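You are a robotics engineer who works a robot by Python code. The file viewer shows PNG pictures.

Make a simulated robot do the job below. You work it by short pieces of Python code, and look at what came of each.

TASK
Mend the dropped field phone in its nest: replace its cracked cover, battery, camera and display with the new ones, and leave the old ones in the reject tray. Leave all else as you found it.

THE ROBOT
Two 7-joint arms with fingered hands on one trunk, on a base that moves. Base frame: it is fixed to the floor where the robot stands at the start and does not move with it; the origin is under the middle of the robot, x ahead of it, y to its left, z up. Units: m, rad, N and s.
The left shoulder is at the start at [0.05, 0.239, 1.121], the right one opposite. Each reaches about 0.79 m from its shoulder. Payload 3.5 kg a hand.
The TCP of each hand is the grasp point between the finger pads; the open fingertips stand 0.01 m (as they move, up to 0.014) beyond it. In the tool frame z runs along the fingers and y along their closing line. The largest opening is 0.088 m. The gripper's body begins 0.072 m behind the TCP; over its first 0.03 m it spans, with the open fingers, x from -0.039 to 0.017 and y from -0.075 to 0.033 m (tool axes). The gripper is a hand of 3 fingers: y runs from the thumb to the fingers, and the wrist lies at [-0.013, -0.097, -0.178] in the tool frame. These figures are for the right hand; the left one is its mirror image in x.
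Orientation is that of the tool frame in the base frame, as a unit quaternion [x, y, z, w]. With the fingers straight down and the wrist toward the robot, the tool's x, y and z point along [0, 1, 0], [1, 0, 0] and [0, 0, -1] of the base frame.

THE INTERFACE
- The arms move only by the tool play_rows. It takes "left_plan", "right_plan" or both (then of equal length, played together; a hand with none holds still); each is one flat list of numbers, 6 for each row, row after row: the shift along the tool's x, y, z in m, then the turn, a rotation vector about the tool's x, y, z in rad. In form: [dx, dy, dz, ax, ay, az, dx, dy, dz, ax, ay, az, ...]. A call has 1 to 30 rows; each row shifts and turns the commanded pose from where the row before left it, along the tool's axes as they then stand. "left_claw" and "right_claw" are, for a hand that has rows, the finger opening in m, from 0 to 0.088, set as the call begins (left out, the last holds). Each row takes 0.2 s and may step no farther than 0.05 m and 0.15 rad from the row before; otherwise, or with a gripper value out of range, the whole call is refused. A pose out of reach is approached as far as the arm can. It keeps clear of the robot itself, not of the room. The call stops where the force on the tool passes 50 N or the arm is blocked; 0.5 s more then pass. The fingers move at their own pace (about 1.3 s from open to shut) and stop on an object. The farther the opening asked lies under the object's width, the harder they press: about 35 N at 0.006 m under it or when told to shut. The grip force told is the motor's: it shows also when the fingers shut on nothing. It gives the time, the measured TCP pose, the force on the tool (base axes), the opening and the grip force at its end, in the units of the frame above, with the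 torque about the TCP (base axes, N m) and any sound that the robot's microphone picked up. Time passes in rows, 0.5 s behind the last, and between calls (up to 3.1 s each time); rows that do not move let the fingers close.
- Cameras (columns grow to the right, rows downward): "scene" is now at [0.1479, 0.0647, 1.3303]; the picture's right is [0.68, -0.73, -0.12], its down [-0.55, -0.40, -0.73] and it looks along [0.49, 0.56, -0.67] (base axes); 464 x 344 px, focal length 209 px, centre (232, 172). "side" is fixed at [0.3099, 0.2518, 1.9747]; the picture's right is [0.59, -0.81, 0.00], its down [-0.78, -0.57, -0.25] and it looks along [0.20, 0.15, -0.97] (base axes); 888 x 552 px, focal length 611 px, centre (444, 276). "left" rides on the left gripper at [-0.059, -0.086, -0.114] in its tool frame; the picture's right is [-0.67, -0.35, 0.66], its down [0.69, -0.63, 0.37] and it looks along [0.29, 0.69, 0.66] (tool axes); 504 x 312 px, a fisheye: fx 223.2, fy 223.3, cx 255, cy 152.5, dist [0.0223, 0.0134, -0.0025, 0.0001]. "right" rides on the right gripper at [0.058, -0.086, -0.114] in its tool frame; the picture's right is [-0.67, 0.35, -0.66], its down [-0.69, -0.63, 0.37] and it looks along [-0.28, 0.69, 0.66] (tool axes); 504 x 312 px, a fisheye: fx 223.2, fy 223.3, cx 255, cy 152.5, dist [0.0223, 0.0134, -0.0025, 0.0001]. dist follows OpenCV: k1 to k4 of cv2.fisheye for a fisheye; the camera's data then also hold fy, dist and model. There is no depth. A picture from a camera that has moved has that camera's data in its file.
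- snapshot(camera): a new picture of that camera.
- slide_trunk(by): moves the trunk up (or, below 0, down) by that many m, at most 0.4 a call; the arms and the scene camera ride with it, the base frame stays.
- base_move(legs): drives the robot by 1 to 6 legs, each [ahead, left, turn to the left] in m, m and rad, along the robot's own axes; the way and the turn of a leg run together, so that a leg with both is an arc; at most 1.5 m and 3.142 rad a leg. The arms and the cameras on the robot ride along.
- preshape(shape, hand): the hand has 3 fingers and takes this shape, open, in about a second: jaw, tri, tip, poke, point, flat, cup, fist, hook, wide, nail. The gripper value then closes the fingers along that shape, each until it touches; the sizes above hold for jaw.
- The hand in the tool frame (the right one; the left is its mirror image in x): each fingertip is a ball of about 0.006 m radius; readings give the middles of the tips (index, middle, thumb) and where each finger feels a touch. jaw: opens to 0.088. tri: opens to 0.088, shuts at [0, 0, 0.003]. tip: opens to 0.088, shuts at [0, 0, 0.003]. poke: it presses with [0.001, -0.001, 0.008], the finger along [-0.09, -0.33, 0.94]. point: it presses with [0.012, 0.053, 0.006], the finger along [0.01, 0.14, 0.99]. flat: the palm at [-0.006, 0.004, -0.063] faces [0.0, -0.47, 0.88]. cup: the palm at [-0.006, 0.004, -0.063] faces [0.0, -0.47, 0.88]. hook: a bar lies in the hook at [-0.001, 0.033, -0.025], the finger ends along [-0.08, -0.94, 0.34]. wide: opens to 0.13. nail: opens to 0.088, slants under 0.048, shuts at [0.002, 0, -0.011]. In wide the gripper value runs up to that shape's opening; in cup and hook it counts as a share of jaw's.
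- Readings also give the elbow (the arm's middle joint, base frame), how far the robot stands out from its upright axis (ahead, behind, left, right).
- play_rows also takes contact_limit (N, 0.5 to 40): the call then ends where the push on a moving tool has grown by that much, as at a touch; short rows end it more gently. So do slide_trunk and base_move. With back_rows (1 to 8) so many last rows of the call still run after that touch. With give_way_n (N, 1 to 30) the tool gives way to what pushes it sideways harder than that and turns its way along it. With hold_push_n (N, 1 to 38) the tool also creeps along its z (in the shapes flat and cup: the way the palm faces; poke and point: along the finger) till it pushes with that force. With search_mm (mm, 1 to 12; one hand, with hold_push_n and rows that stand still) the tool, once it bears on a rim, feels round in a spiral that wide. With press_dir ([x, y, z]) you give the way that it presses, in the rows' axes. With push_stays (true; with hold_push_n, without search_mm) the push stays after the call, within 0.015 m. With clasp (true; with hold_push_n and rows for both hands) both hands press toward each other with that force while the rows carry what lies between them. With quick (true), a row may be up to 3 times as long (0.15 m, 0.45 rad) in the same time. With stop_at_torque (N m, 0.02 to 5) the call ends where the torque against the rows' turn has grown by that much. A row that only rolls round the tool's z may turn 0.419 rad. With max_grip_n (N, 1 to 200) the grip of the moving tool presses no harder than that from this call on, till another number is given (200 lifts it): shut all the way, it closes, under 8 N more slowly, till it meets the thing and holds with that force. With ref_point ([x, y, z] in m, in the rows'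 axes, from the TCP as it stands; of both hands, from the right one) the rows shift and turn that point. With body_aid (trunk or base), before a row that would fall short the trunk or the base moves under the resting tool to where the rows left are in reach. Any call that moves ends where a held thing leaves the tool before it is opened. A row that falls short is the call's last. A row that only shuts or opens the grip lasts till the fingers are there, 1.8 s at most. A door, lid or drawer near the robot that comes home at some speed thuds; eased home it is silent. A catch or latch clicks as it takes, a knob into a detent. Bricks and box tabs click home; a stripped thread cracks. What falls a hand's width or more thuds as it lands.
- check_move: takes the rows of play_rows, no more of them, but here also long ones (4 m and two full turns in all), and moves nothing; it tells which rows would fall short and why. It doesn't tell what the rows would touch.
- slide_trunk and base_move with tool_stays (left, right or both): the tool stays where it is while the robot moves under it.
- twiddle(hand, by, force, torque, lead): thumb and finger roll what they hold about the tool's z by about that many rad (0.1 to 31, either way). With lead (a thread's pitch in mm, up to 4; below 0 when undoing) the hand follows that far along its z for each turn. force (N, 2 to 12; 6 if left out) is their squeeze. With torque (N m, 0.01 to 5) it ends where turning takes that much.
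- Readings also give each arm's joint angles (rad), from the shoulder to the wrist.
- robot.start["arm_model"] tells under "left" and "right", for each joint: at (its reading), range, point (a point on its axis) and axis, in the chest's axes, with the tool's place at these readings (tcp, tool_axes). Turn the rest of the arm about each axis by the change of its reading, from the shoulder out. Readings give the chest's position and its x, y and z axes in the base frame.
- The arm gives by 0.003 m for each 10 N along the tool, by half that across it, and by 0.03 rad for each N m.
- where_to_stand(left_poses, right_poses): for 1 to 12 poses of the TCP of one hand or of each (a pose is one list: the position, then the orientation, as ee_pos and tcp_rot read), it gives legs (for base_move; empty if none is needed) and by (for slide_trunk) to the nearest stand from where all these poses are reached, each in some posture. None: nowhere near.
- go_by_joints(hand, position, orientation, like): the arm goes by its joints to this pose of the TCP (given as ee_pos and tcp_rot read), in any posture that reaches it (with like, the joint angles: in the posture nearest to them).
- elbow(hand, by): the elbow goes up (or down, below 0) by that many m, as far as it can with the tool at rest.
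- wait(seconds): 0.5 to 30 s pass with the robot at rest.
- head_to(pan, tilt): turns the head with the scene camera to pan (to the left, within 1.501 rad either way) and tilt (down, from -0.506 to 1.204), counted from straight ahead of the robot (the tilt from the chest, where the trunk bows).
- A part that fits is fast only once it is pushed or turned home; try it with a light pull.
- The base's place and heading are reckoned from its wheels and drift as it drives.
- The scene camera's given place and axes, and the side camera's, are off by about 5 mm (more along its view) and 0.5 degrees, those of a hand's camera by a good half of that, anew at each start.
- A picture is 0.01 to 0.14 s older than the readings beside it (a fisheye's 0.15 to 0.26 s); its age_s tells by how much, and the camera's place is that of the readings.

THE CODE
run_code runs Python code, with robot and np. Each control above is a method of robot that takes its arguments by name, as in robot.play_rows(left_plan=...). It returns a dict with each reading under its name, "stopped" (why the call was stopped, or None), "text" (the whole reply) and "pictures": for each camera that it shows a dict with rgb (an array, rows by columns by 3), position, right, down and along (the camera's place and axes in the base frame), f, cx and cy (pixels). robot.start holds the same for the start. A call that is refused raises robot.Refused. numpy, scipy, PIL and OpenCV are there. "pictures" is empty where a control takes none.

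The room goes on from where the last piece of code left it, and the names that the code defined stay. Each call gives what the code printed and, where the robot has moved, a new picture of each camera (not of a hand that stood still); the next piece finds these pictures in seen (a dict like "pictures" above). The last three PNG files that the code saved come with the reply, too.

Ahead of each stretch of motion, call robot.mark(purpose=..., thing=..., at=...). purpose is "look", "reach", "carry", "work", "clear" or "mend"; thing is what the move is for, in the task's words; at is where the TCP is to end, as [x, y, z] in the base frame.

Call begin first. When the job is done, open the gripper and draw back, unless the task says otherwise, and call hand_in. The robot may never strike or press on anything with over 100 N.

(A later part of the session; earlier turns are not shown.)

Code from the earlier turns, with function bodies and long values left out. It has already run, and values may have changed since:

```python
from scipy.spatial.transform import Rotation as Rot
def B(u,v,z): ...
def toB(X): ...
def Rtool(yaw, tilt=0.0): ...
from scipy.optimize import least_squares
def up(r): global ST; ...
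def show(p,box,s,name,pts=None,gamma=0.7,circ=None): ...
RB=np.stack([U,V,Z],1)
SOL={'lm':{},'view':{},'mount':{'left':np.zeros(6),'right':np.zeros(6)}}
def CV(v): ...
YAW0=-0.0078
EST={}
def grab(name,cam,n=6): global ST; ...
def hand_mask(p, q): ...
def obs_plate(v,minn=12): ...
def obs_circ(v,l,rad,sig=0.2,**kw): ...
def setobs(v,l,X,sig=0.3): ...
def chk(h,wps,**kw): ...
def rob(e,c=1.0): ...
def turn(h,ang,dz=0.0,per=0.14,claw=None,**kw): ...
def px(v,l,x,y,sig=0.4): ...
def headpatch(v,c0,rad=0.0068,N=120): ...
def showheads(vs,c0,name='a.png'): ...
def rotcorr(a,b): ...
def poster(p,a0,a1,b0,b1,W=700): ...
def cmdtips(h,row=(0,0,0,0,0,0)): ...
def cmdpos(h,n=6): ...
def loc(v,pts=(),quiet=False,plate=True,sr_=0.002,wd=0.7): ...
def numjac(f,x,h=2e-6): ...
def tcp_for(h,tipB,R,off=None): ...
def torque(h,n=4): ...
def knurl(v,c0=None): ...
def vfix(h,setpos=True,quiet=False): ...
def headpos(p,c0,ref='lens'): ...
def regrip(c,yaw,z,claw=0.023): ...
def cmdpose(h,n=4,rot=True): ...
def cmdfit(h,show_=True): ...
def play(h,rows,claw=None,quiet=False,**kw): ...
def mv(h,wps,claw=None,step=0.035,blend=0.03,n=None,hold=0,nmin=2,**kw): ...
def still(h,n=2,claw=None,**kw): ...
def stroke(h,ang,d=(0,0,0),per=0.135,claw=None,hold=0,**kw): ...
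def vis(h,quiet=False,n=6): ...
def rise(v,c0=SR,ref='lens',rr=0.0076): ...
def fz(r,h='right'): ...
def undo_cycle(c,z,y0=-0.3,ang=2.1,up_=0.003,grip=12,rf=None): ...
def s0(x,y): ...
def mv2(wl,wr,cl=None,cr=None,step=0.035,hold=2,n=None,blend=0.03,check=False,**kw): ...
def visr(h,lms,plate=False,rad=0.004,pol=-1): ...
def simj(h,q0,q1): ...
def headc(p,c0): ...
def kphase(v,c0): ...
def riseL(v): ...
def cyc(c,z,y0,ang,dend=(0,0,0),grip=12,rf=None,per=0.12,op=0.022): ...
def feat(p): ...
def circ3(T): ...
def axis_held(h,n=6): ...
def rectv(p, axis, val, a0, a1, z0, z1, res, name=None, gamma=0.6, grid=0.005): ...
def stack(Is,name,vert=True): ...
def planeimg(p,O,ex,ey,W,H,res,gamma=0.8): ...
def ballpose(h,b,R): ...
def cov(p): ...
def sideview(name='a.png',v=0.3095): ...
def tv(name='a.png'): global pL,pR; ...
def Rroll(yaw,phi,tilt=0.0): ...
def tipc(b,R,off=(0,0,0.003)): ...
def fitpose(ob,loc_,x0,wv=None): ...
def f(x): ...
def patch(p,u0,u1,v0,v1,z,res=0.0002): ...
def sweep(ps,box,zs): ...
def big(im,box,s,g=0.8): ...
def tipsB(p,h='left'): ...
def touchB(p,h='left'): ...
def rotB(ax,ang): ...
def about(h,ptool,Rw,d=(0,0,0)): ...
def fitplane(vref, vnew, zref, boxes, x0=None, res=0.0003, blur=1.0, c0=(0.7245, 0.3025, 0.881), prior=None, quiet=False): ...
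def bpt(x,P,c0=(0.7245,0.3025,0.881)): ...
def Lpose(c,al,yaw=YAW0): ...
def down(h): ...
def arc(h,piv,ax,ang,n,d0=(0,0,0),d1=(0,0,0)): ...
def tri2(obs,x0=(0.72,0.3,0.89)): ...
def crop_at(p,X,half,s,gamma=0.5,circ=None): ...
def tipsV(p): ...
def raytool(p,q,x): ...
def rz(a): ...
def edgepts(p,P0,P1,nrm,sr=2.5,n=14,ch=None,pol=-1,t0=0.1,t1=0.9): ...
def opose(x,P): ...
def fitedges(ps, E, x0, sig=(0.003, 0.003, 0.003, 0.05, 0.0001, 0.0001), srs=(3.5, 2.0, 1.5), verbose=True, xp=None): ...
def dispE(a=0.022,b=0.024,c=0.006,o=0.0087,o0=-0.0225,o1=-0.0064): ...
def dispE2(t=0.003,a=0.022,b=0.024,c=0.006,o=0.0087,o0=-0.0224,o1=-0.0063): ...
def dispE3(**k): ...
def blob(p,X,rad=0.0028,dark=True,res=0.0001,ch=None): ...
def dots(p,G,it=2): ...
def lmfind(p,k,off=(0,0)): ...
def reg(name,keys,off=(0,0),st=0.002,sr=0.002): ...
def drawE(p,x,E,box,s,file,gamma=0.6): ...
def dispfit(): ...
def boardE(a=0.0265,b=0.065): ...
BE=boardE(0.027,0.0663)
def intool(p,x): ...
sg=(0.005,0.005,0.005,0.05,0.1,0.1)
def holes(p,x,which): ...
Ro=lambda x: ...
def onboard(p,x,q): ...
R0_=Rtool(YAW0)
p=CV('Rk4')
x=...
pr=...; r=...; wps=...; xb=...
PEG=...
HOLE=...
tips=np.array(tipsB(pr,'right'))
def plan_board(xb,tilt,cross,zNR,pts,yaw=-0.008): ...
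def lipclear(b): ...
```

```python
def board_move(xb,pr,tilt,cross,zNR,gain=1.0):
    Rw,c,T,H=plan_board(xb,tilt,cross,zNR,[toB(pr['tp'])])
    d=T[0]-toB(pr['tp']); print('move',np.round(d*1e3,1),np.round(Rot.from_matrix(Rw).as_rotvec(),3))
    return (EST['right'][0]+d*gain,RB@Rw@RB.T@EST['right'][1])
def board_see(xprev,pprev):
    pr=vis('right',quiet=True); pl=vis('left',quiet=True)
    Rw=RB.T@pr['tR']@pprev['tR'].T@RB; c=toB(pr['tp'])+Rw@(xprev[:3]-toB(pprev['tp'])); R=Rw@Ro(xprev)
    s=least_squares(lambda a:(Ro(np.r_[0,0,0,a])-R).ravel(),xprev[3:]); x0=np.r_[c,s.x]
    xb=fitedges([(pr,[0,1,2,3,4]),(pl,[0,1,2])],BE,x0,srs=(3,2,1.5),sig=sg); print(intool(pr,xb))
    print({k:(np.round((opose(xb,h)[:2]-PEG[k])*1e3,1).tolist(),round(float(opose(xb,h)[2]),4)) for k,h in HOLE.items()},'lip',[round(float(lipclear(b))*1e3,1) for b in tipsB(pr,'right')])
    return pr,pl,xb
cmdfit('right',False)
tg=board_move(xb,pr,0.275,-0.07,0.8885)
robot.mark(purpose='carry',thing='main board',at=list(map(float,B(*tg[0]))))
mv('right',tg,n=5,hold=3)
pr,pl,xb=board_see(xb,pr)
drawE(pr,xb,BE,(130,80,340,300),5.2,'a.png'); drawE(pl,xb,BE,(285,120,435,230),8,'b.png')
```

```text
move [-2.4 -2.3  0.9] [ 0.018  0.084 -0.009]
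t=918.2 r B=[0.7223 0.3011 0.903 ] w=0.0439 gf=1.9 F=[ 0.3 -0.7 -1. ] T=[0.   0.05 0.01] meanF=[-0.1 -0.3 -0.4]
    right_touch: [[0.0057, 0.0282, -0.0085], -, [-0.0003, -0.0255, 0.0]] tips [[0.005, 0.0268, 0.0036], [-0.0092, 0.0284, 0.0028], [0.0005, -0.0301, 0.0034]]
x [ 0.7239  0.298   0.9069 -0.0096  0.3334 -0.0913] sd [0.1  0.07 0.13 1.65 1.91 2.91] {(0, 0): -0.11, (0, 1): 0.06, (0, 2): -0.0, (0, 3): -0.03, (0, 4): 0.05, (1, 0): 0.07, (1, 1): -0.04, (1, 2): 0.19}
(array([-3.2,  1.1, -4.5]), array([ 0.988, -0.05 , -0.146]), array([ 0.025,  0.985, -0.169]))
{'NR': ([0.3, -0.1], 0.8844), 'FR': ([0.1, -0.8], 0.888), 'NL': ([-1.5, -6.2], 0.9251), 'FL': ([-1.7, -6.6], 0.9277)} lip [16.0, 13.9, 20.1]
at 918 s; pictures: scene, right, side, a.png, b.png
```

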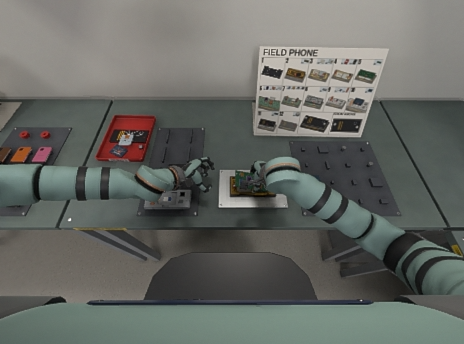

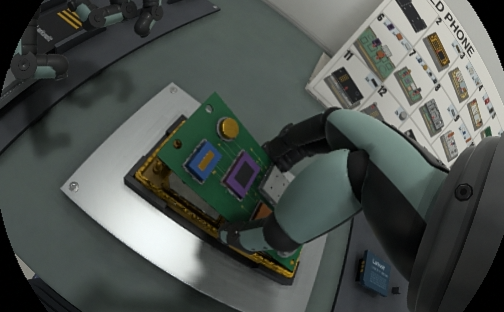

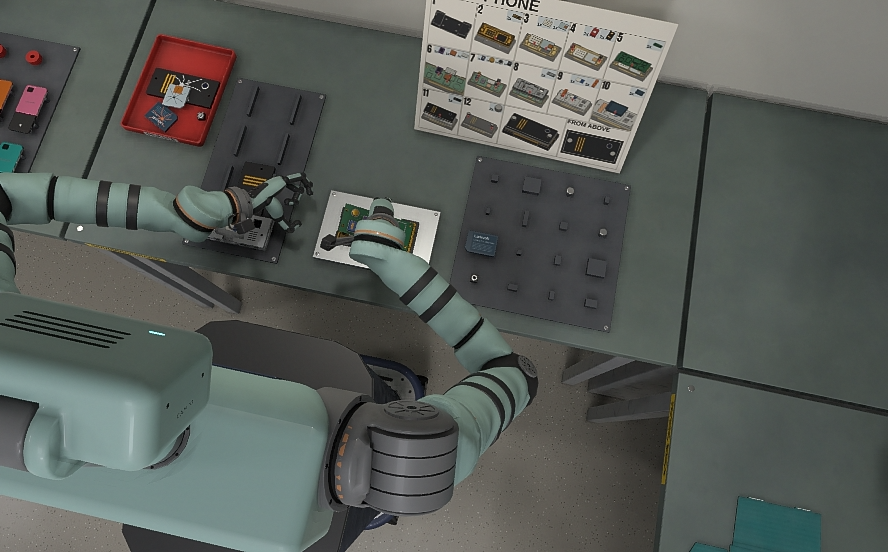

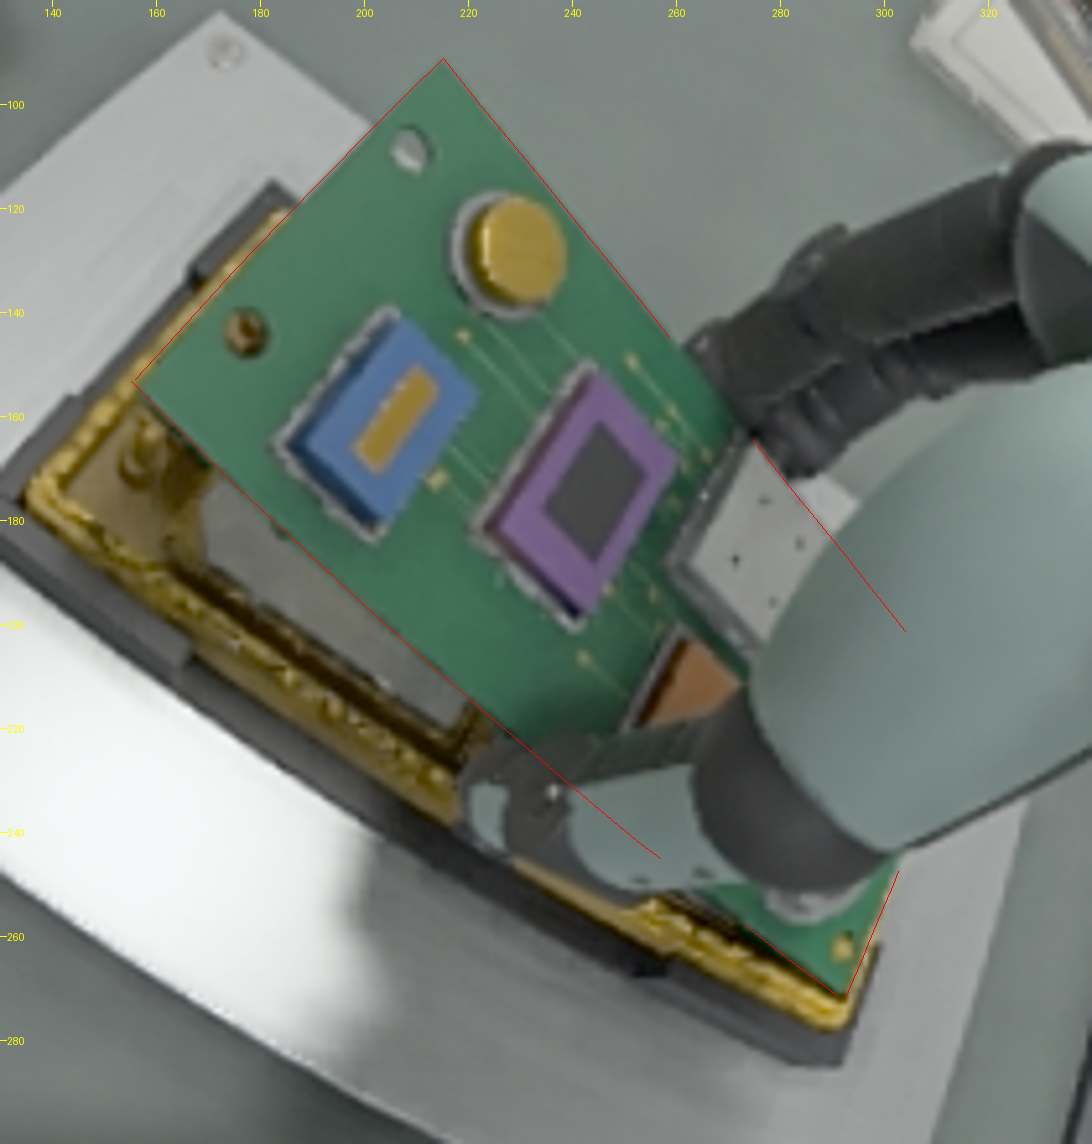

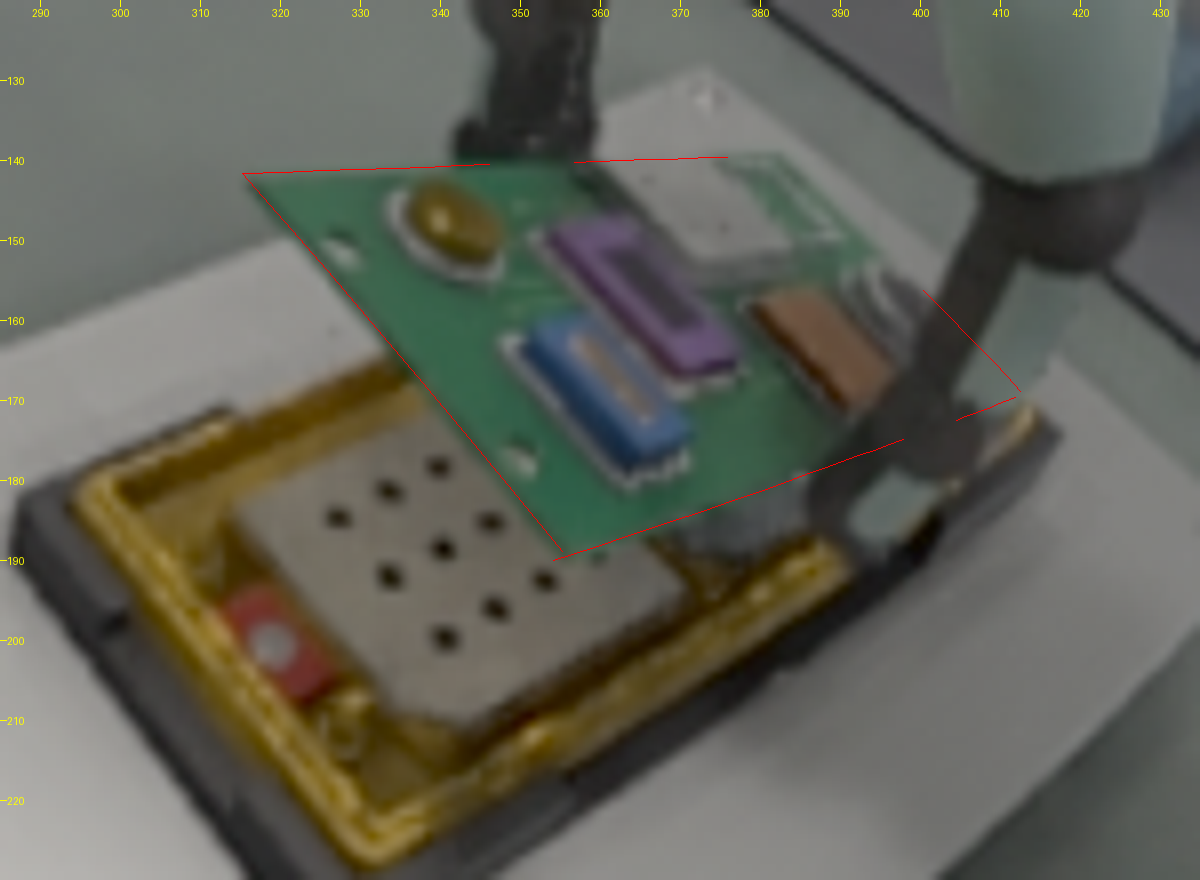

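```python
cmdfit('right',False)
tg=board_move(xb,pr,0.29,-0.065,0.8802)
tg=(tg[0]+np.array([0.0003,0,0]),rotB((0,1,0),0.025)@EST['right'][1])
mv('right',tg,n=6,hold=3,contact_limit=3)
pr,pl,xb=board_see(xb,pr)
drawE(pr,xb,BE,(130,80,340,300),5.2,'a.png'); drawE(pl,xb,BE,(285,120,435,230),8,'b.png')
```

```text
move [-0.5  1.1 -7.4] [-0.044  0.025  0.012]
t=920.1 r B=[0.7216 0.3038 0.8968] w=0.0459 gf=0.6 F=[ 0.1  0.7 -0.8] T=[ 0.02  0.01 -0.02] meanF=[-0.6 -0.1  0.1]
    right_touch: [[0.0058, 0.0266, -0.0086], -, [0.0006, -0.0252, 0.0011]] tips [[0.0044, 0.0274, 0.0033], [-0.0089, 0.0286, 0.0031], [0.0008, -0.0309, 0.0031]]
x [ 0.7243  0.2987  0.9003 -0.0084  0.2979 -0.0667] sd [0.12 0.07 0.14 2.03 1.92 3.  ] {(0, 0): -0.01, (0, 1): -0.11, (0, 2): -0.01, (0, 3): 0.73, (0, 4): 0.03, (1, 0): -0.02, (1, 1): 0.05, (1, 2): -0.13}
(array([-3.3,  1. , -5.1]), array([ 0.993, -0.05 , -0.111]), array([ 0.031,  0.986, -0.165]))
{'NR': ([0.3, -0.2], 0.8804), 'FR': ([0.2, -0.6], 0.8831), 'NL': ([-1.0, -4.9], 0.9168), 'FL': ([-1.0, -5.1], 0.9187)} lip [8.4, 6.0, 14.1]
at 920 s; pictures: scene, right, side, a.png, b.png
```

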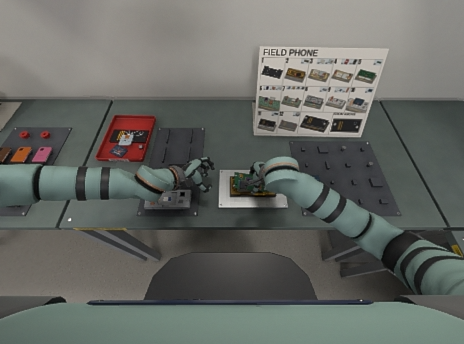

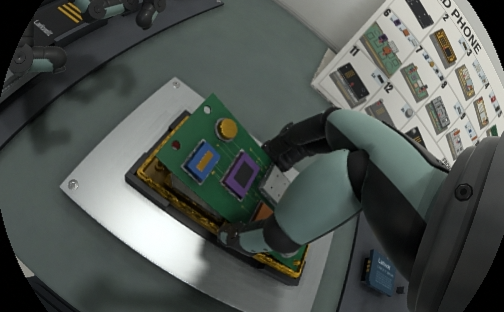

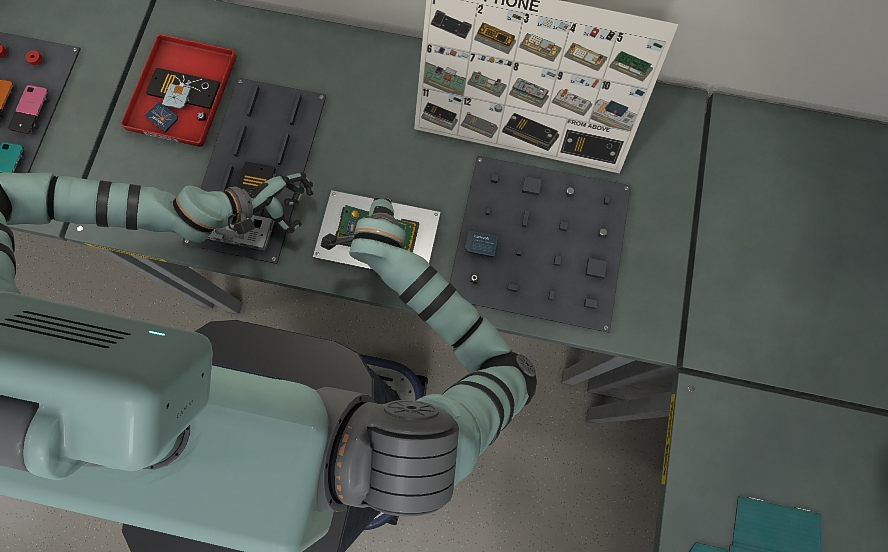

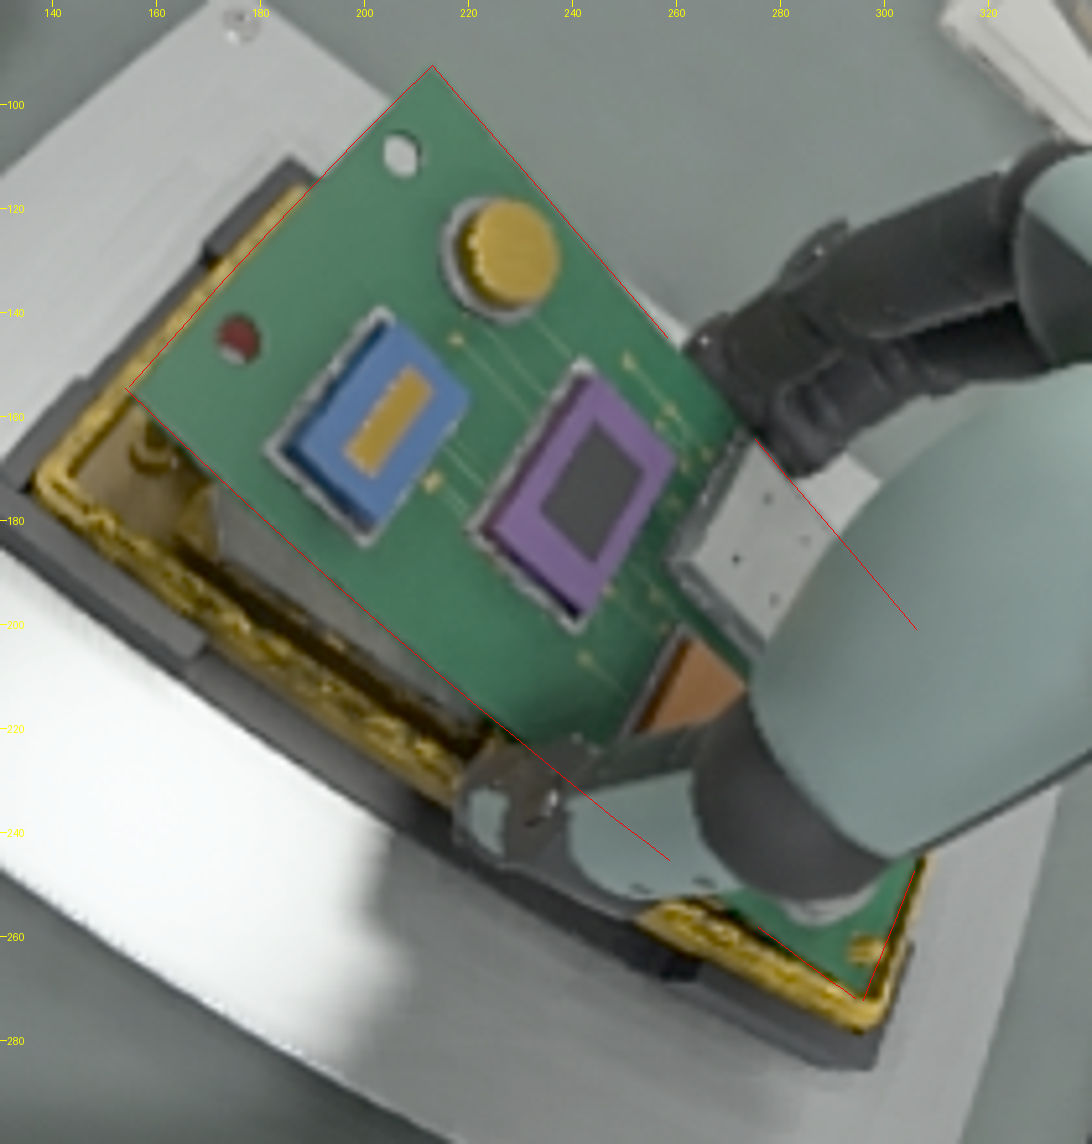

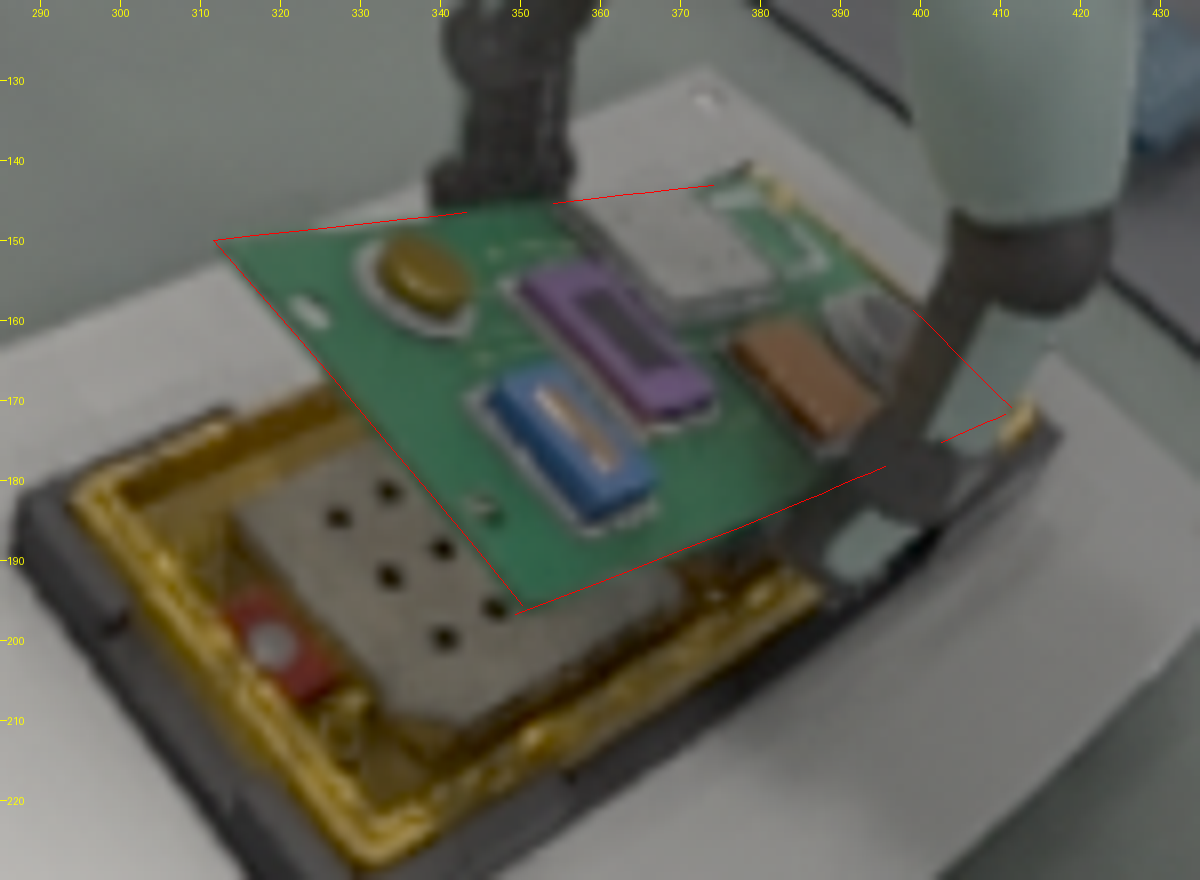

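```python
cmdfit('right',False)
robot.mark(purpose='carry',thing='main board',at=list(map(float,B(0.7225,0.3045,0.893))))
tg=about('right',(-0.002,0.0286,0.003),rotB((0,1,0),-0.07),d=(0.0003,0.0006,-0.0003))
mv('right',tg,n=3,hold=1,claw=0.0505)
pr,pl,xb=board_see(xb,pr)
if xb[4]>0.03:
    still('right',2,claw=0.054)
    pr=vis('right',quiet=True); pl=vis('left',quiet=True)
show(pr,(130,80,340,300),5.2,'a.png'); show(pl,(285,120,435,230),8,'b.png')
```

```text
t=921.1 r B=[0.7232 0.3047 0.8947] w=0.0495 gf=0.1 F=[0.7 0.1 0.4] T=[ 0.01 -0.01 -0.04]
x [ 0.7194  0.2996  0.9048 -0.0195  0.2958 -0.1888] sd [ 0.15  0.1   0.3   3.61  2.26 19.57] {(0, 0): -0.02, (0, 1): 0.01, (0, 3): 0.04, (0, 4): -0.14, (1, 0): 0.06}
(array([ -2.8,  -3.1, -10.5]), array([ 0.993, -0.04 , -0.11 ]), array([ 0.014,  0.974, -0.227]))
{'NR': ([-3.6, 1.3], 0.8824), 'FR': ([-4.4, -0.3], 0.89), 'NL': ([-5.9, -3.6], 0.9194), 'FL': ([-6.4, -4.6], 0.9249)} lip [9.2, 5.9, 11.2]
t=921.9 r B=[0.7232 0.305  0.8944] w=0.0541 gf=0.0 F=[ 0.3 -0.3 -0.1] T=[-0.    0.02  0.  ] meanF=[-0.2  0.  -0. ]
at 922 s; pictures: scene, right, side, a.png, b.png
```

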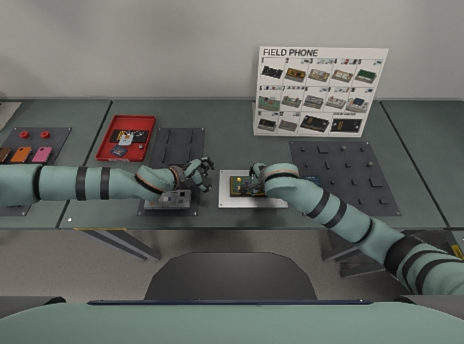

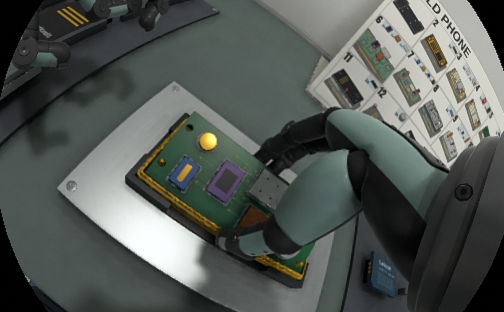

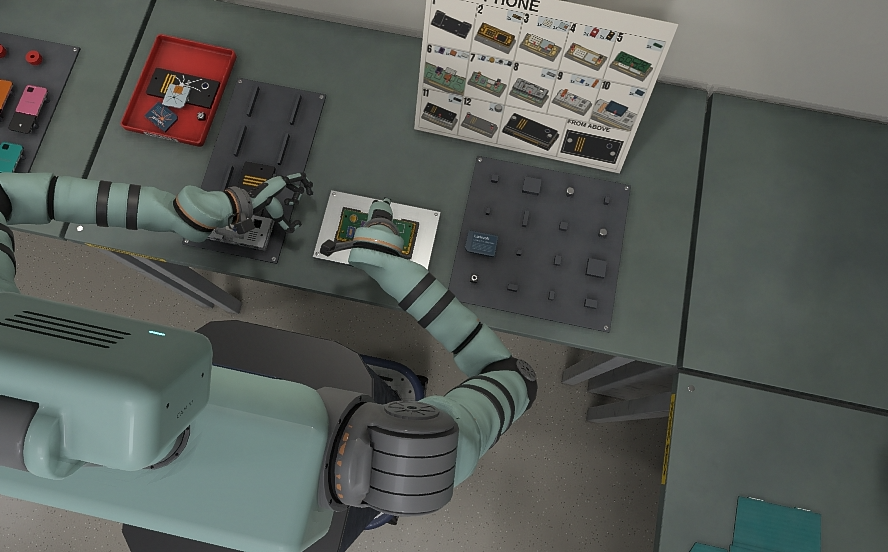

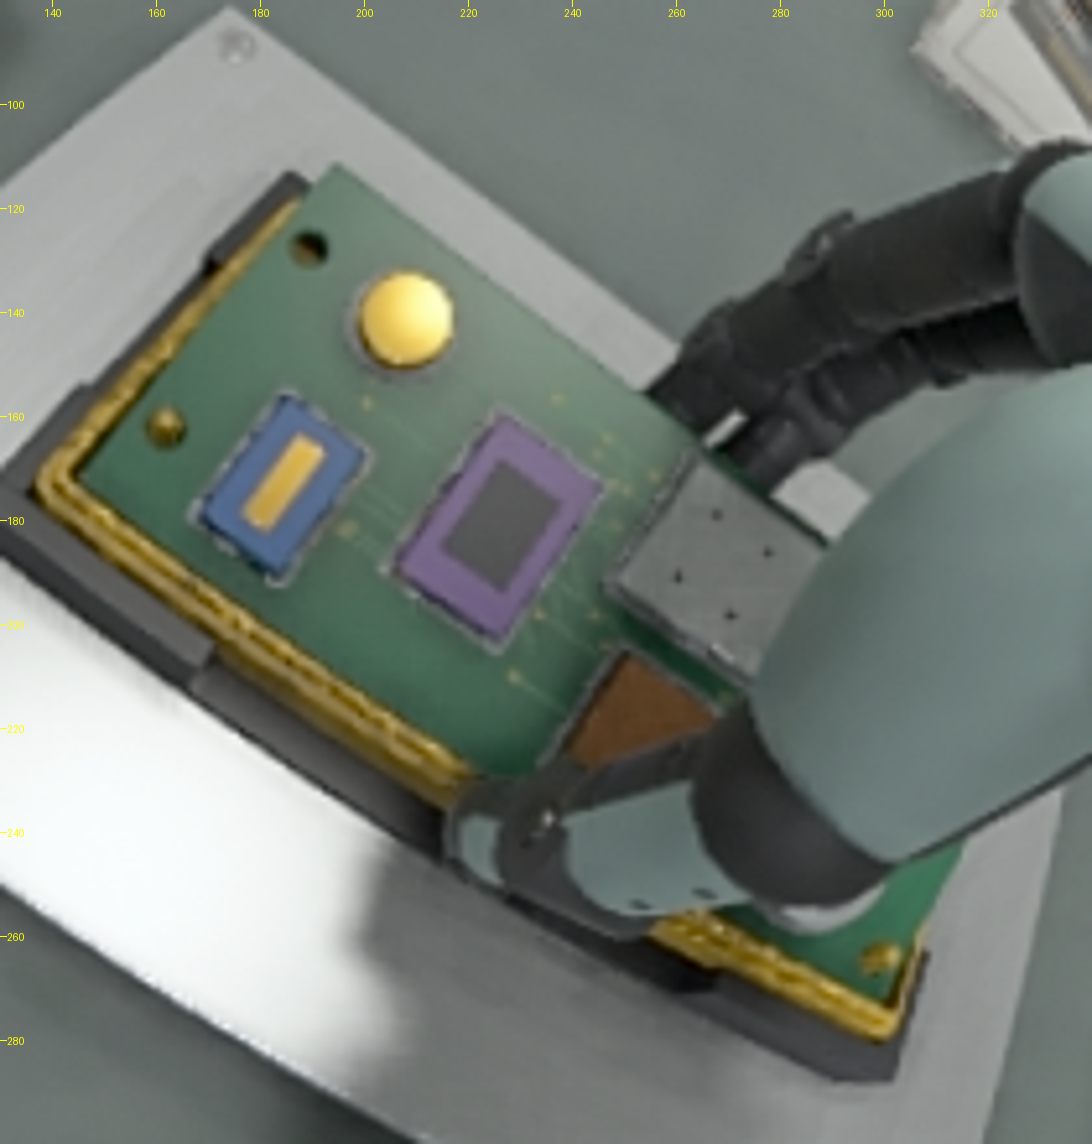

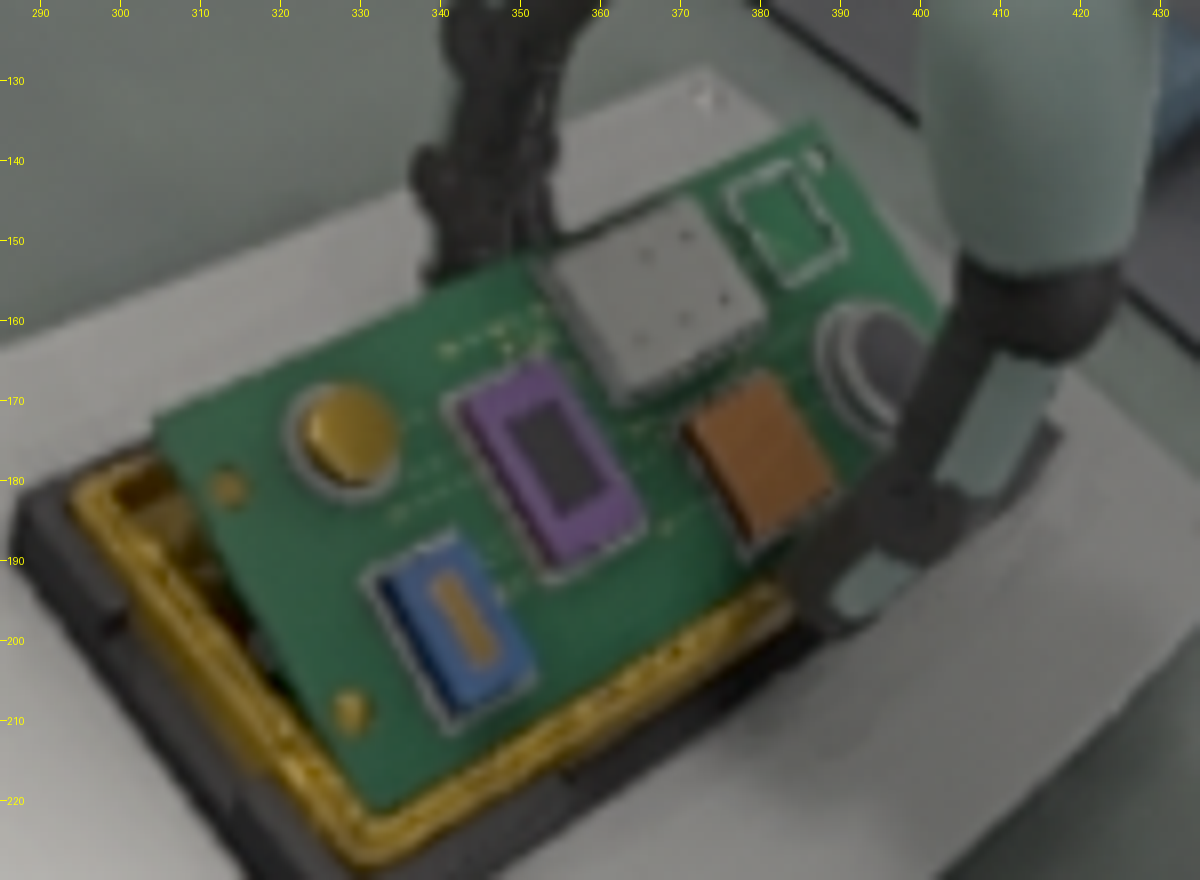

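```python
still('right',1,claw=0.058); still('right',2,claw=0.066)
pr=vis('right',quiet=True); pl=vis('left',quiet=True)
show(pr,(130,80,340,300),5.2,'a.png'); show(pl,(285,120,435,230),8,'b.png')
```

```text
t=922.4 r B=[0.723  0.305  0.8945] w=0.0584 gf=0.0 F=[-0.1 -0.2  0.4] T=[-0.01 -0.01 -0.04] meanF=[-0.  -0.  -0.1]
t=923.1 r B=[0.7229 0.305  0.8945] w=0.0664 gf=0.0 F=[-0.9  0.1  0.3] T=[-0.05 -0.02 -0.01] meanF=[ 0.1  0.1 -0.1]
at 923 s; pictures: scene, right, side, a.png, b.png
```

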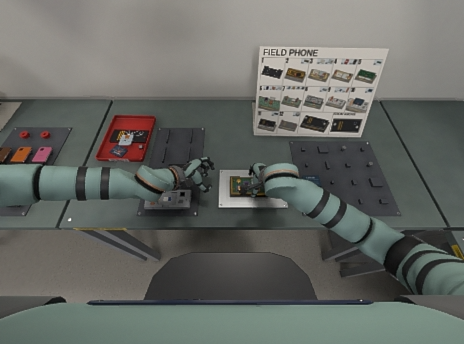

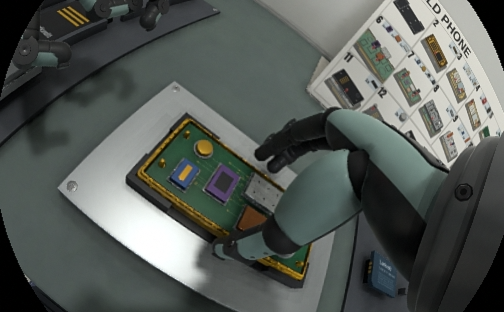

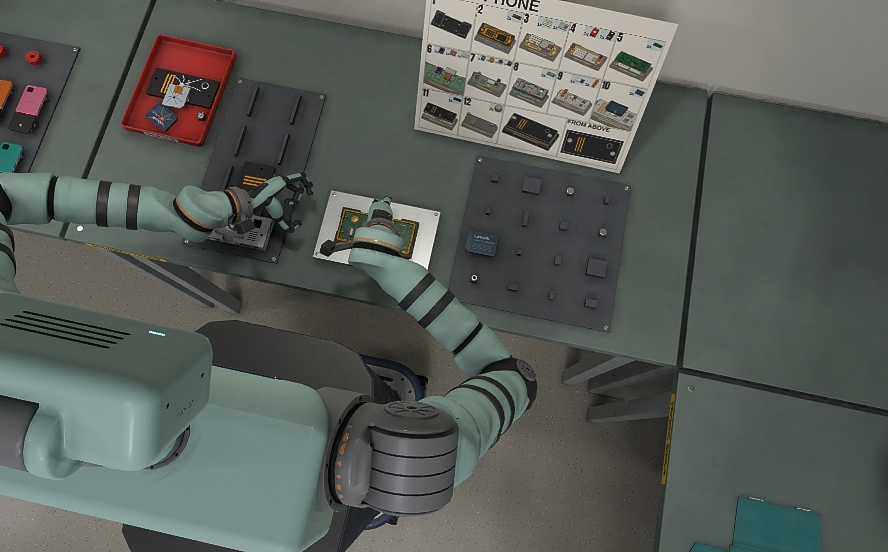

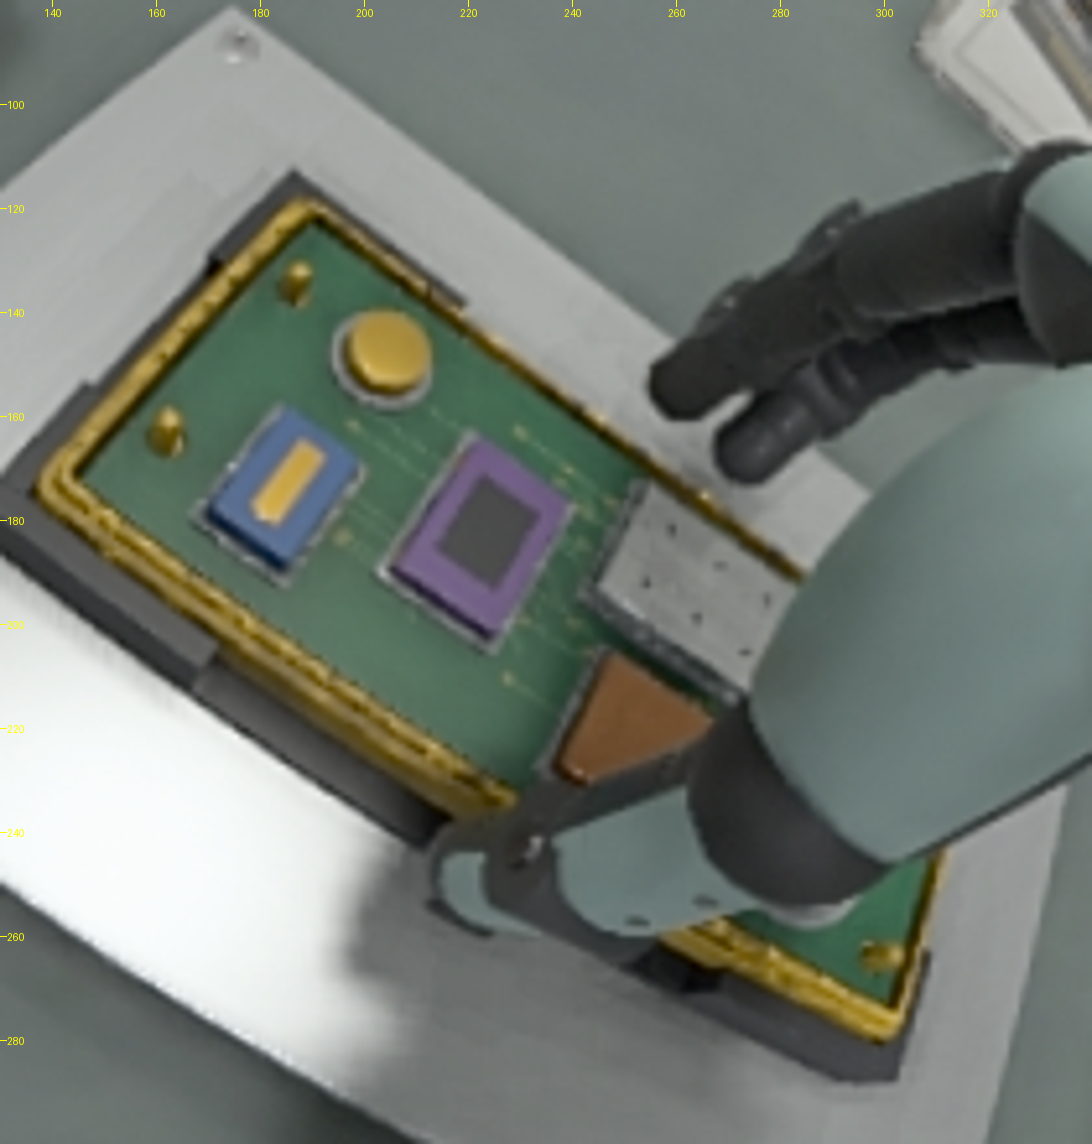

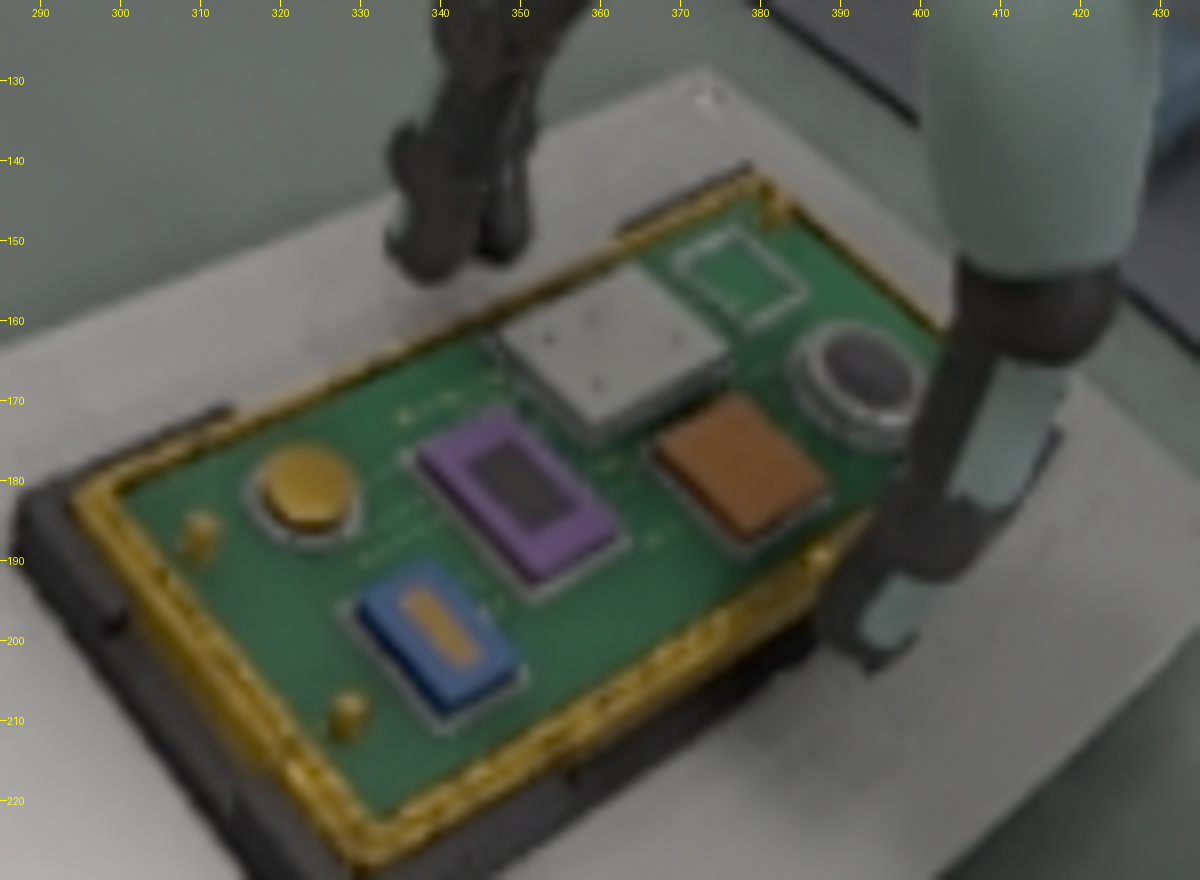

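```python
zs=np.arange(0.876,0.890,0.0002)
print('purple',sweep([pr,pl],(0.716,0.734,0.317,0.329),zs),'blue',sweep([pr,pl],(0.705,0.721,0.344,0.352),zs),'coin',sweep([pr,pl],(0.733,0.743,0.343,0.353),zs))
RSEAT,LSEAT=pr['name'],pl['name']
cmdfit('right',False)
RC=Rroll(YAW0,0.2)
robot.mark(purpose='reach',thing='new camera',at=list(map(float,B(0.674,0.106,0.871))))
wps=[(EST['right'][0]+np.array([0,0,0.03]),RC),((0.69,0.16,0.93),RC),((0.674,0.1064,0.912),RC)]
chk('right',wps+[((0.674,0.1064,0.869),RC)],step=0.035)
mv('right',wps,step=0.035,blend=0.025)
r=up(robot.preshape(shape='nail',hand='right')); cmdfit('right',False)
mv('right',((0.674,0.1064,0.8815),RC),claw=0.020,step=0.007,hold=4,max_grip_n=8)
grab('Rc1','right',8); SOL['view']['Rc1']=np.zeros(6); p=CV('Rc1'); print(toB(p['tp']),np.round(tipsB(p,'right'),4))
pl=vis('left')
show(p,(200,140,300,240),11,'a.png',gamma=0.5,circ=[(RB@t,0.006) for t in tipsB(p,'right')])
show(pl,(345,135,415,185),15,'b.png',gamma=0.6)
```

```text
purple (0.8836, 0.98) blue (0.8846, 0.93) coin (0.8816, 0.77)
every row is in reach
right fingertips at the last pose, as now bent (base frame): [[0.604, 0.394, 0.867], [0.61, 0.381, 0.864], [0.535, 0.357, 0.866]]
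t=925.3 r B=[0.6736 0.1071 0.9126] w=0.0664 gf=0.1 F=[ 0.2 -0.5 -0.6] T=[-0.02 -0.05  0.01]
t=929.1 r B=[0.6746 0.1057 0.8826] w=0.0187 gf=0.1 F=[-0.1 -0.1 -0.5] T=[-0.   -0.01 -0.03] meanF=[ 0.2  0.2 -0.1]
[0.6748 0.1058 0.8825] [[0.6884 0.1054 0.8942]
 [0.6708 0.0907 0.9217]
 [0.6593 0.1059 0.8956]]
Lv224 n [50, 42, 50, 1] res [-0.03, 0.05, -0.04, 0.33] dv [ 0.95 -0.53 -0.32] [ 0.2  1.3 -0.4] TCP [0.7266 0.4248 0.9239] yaw -0.1019 z [-0.0702 -0.6795 -0.7303]
   err vs cmd [ 2.1 -0.2 -1.1]
at 929 s; pictures: scene, right, side, a.png, b.png
```

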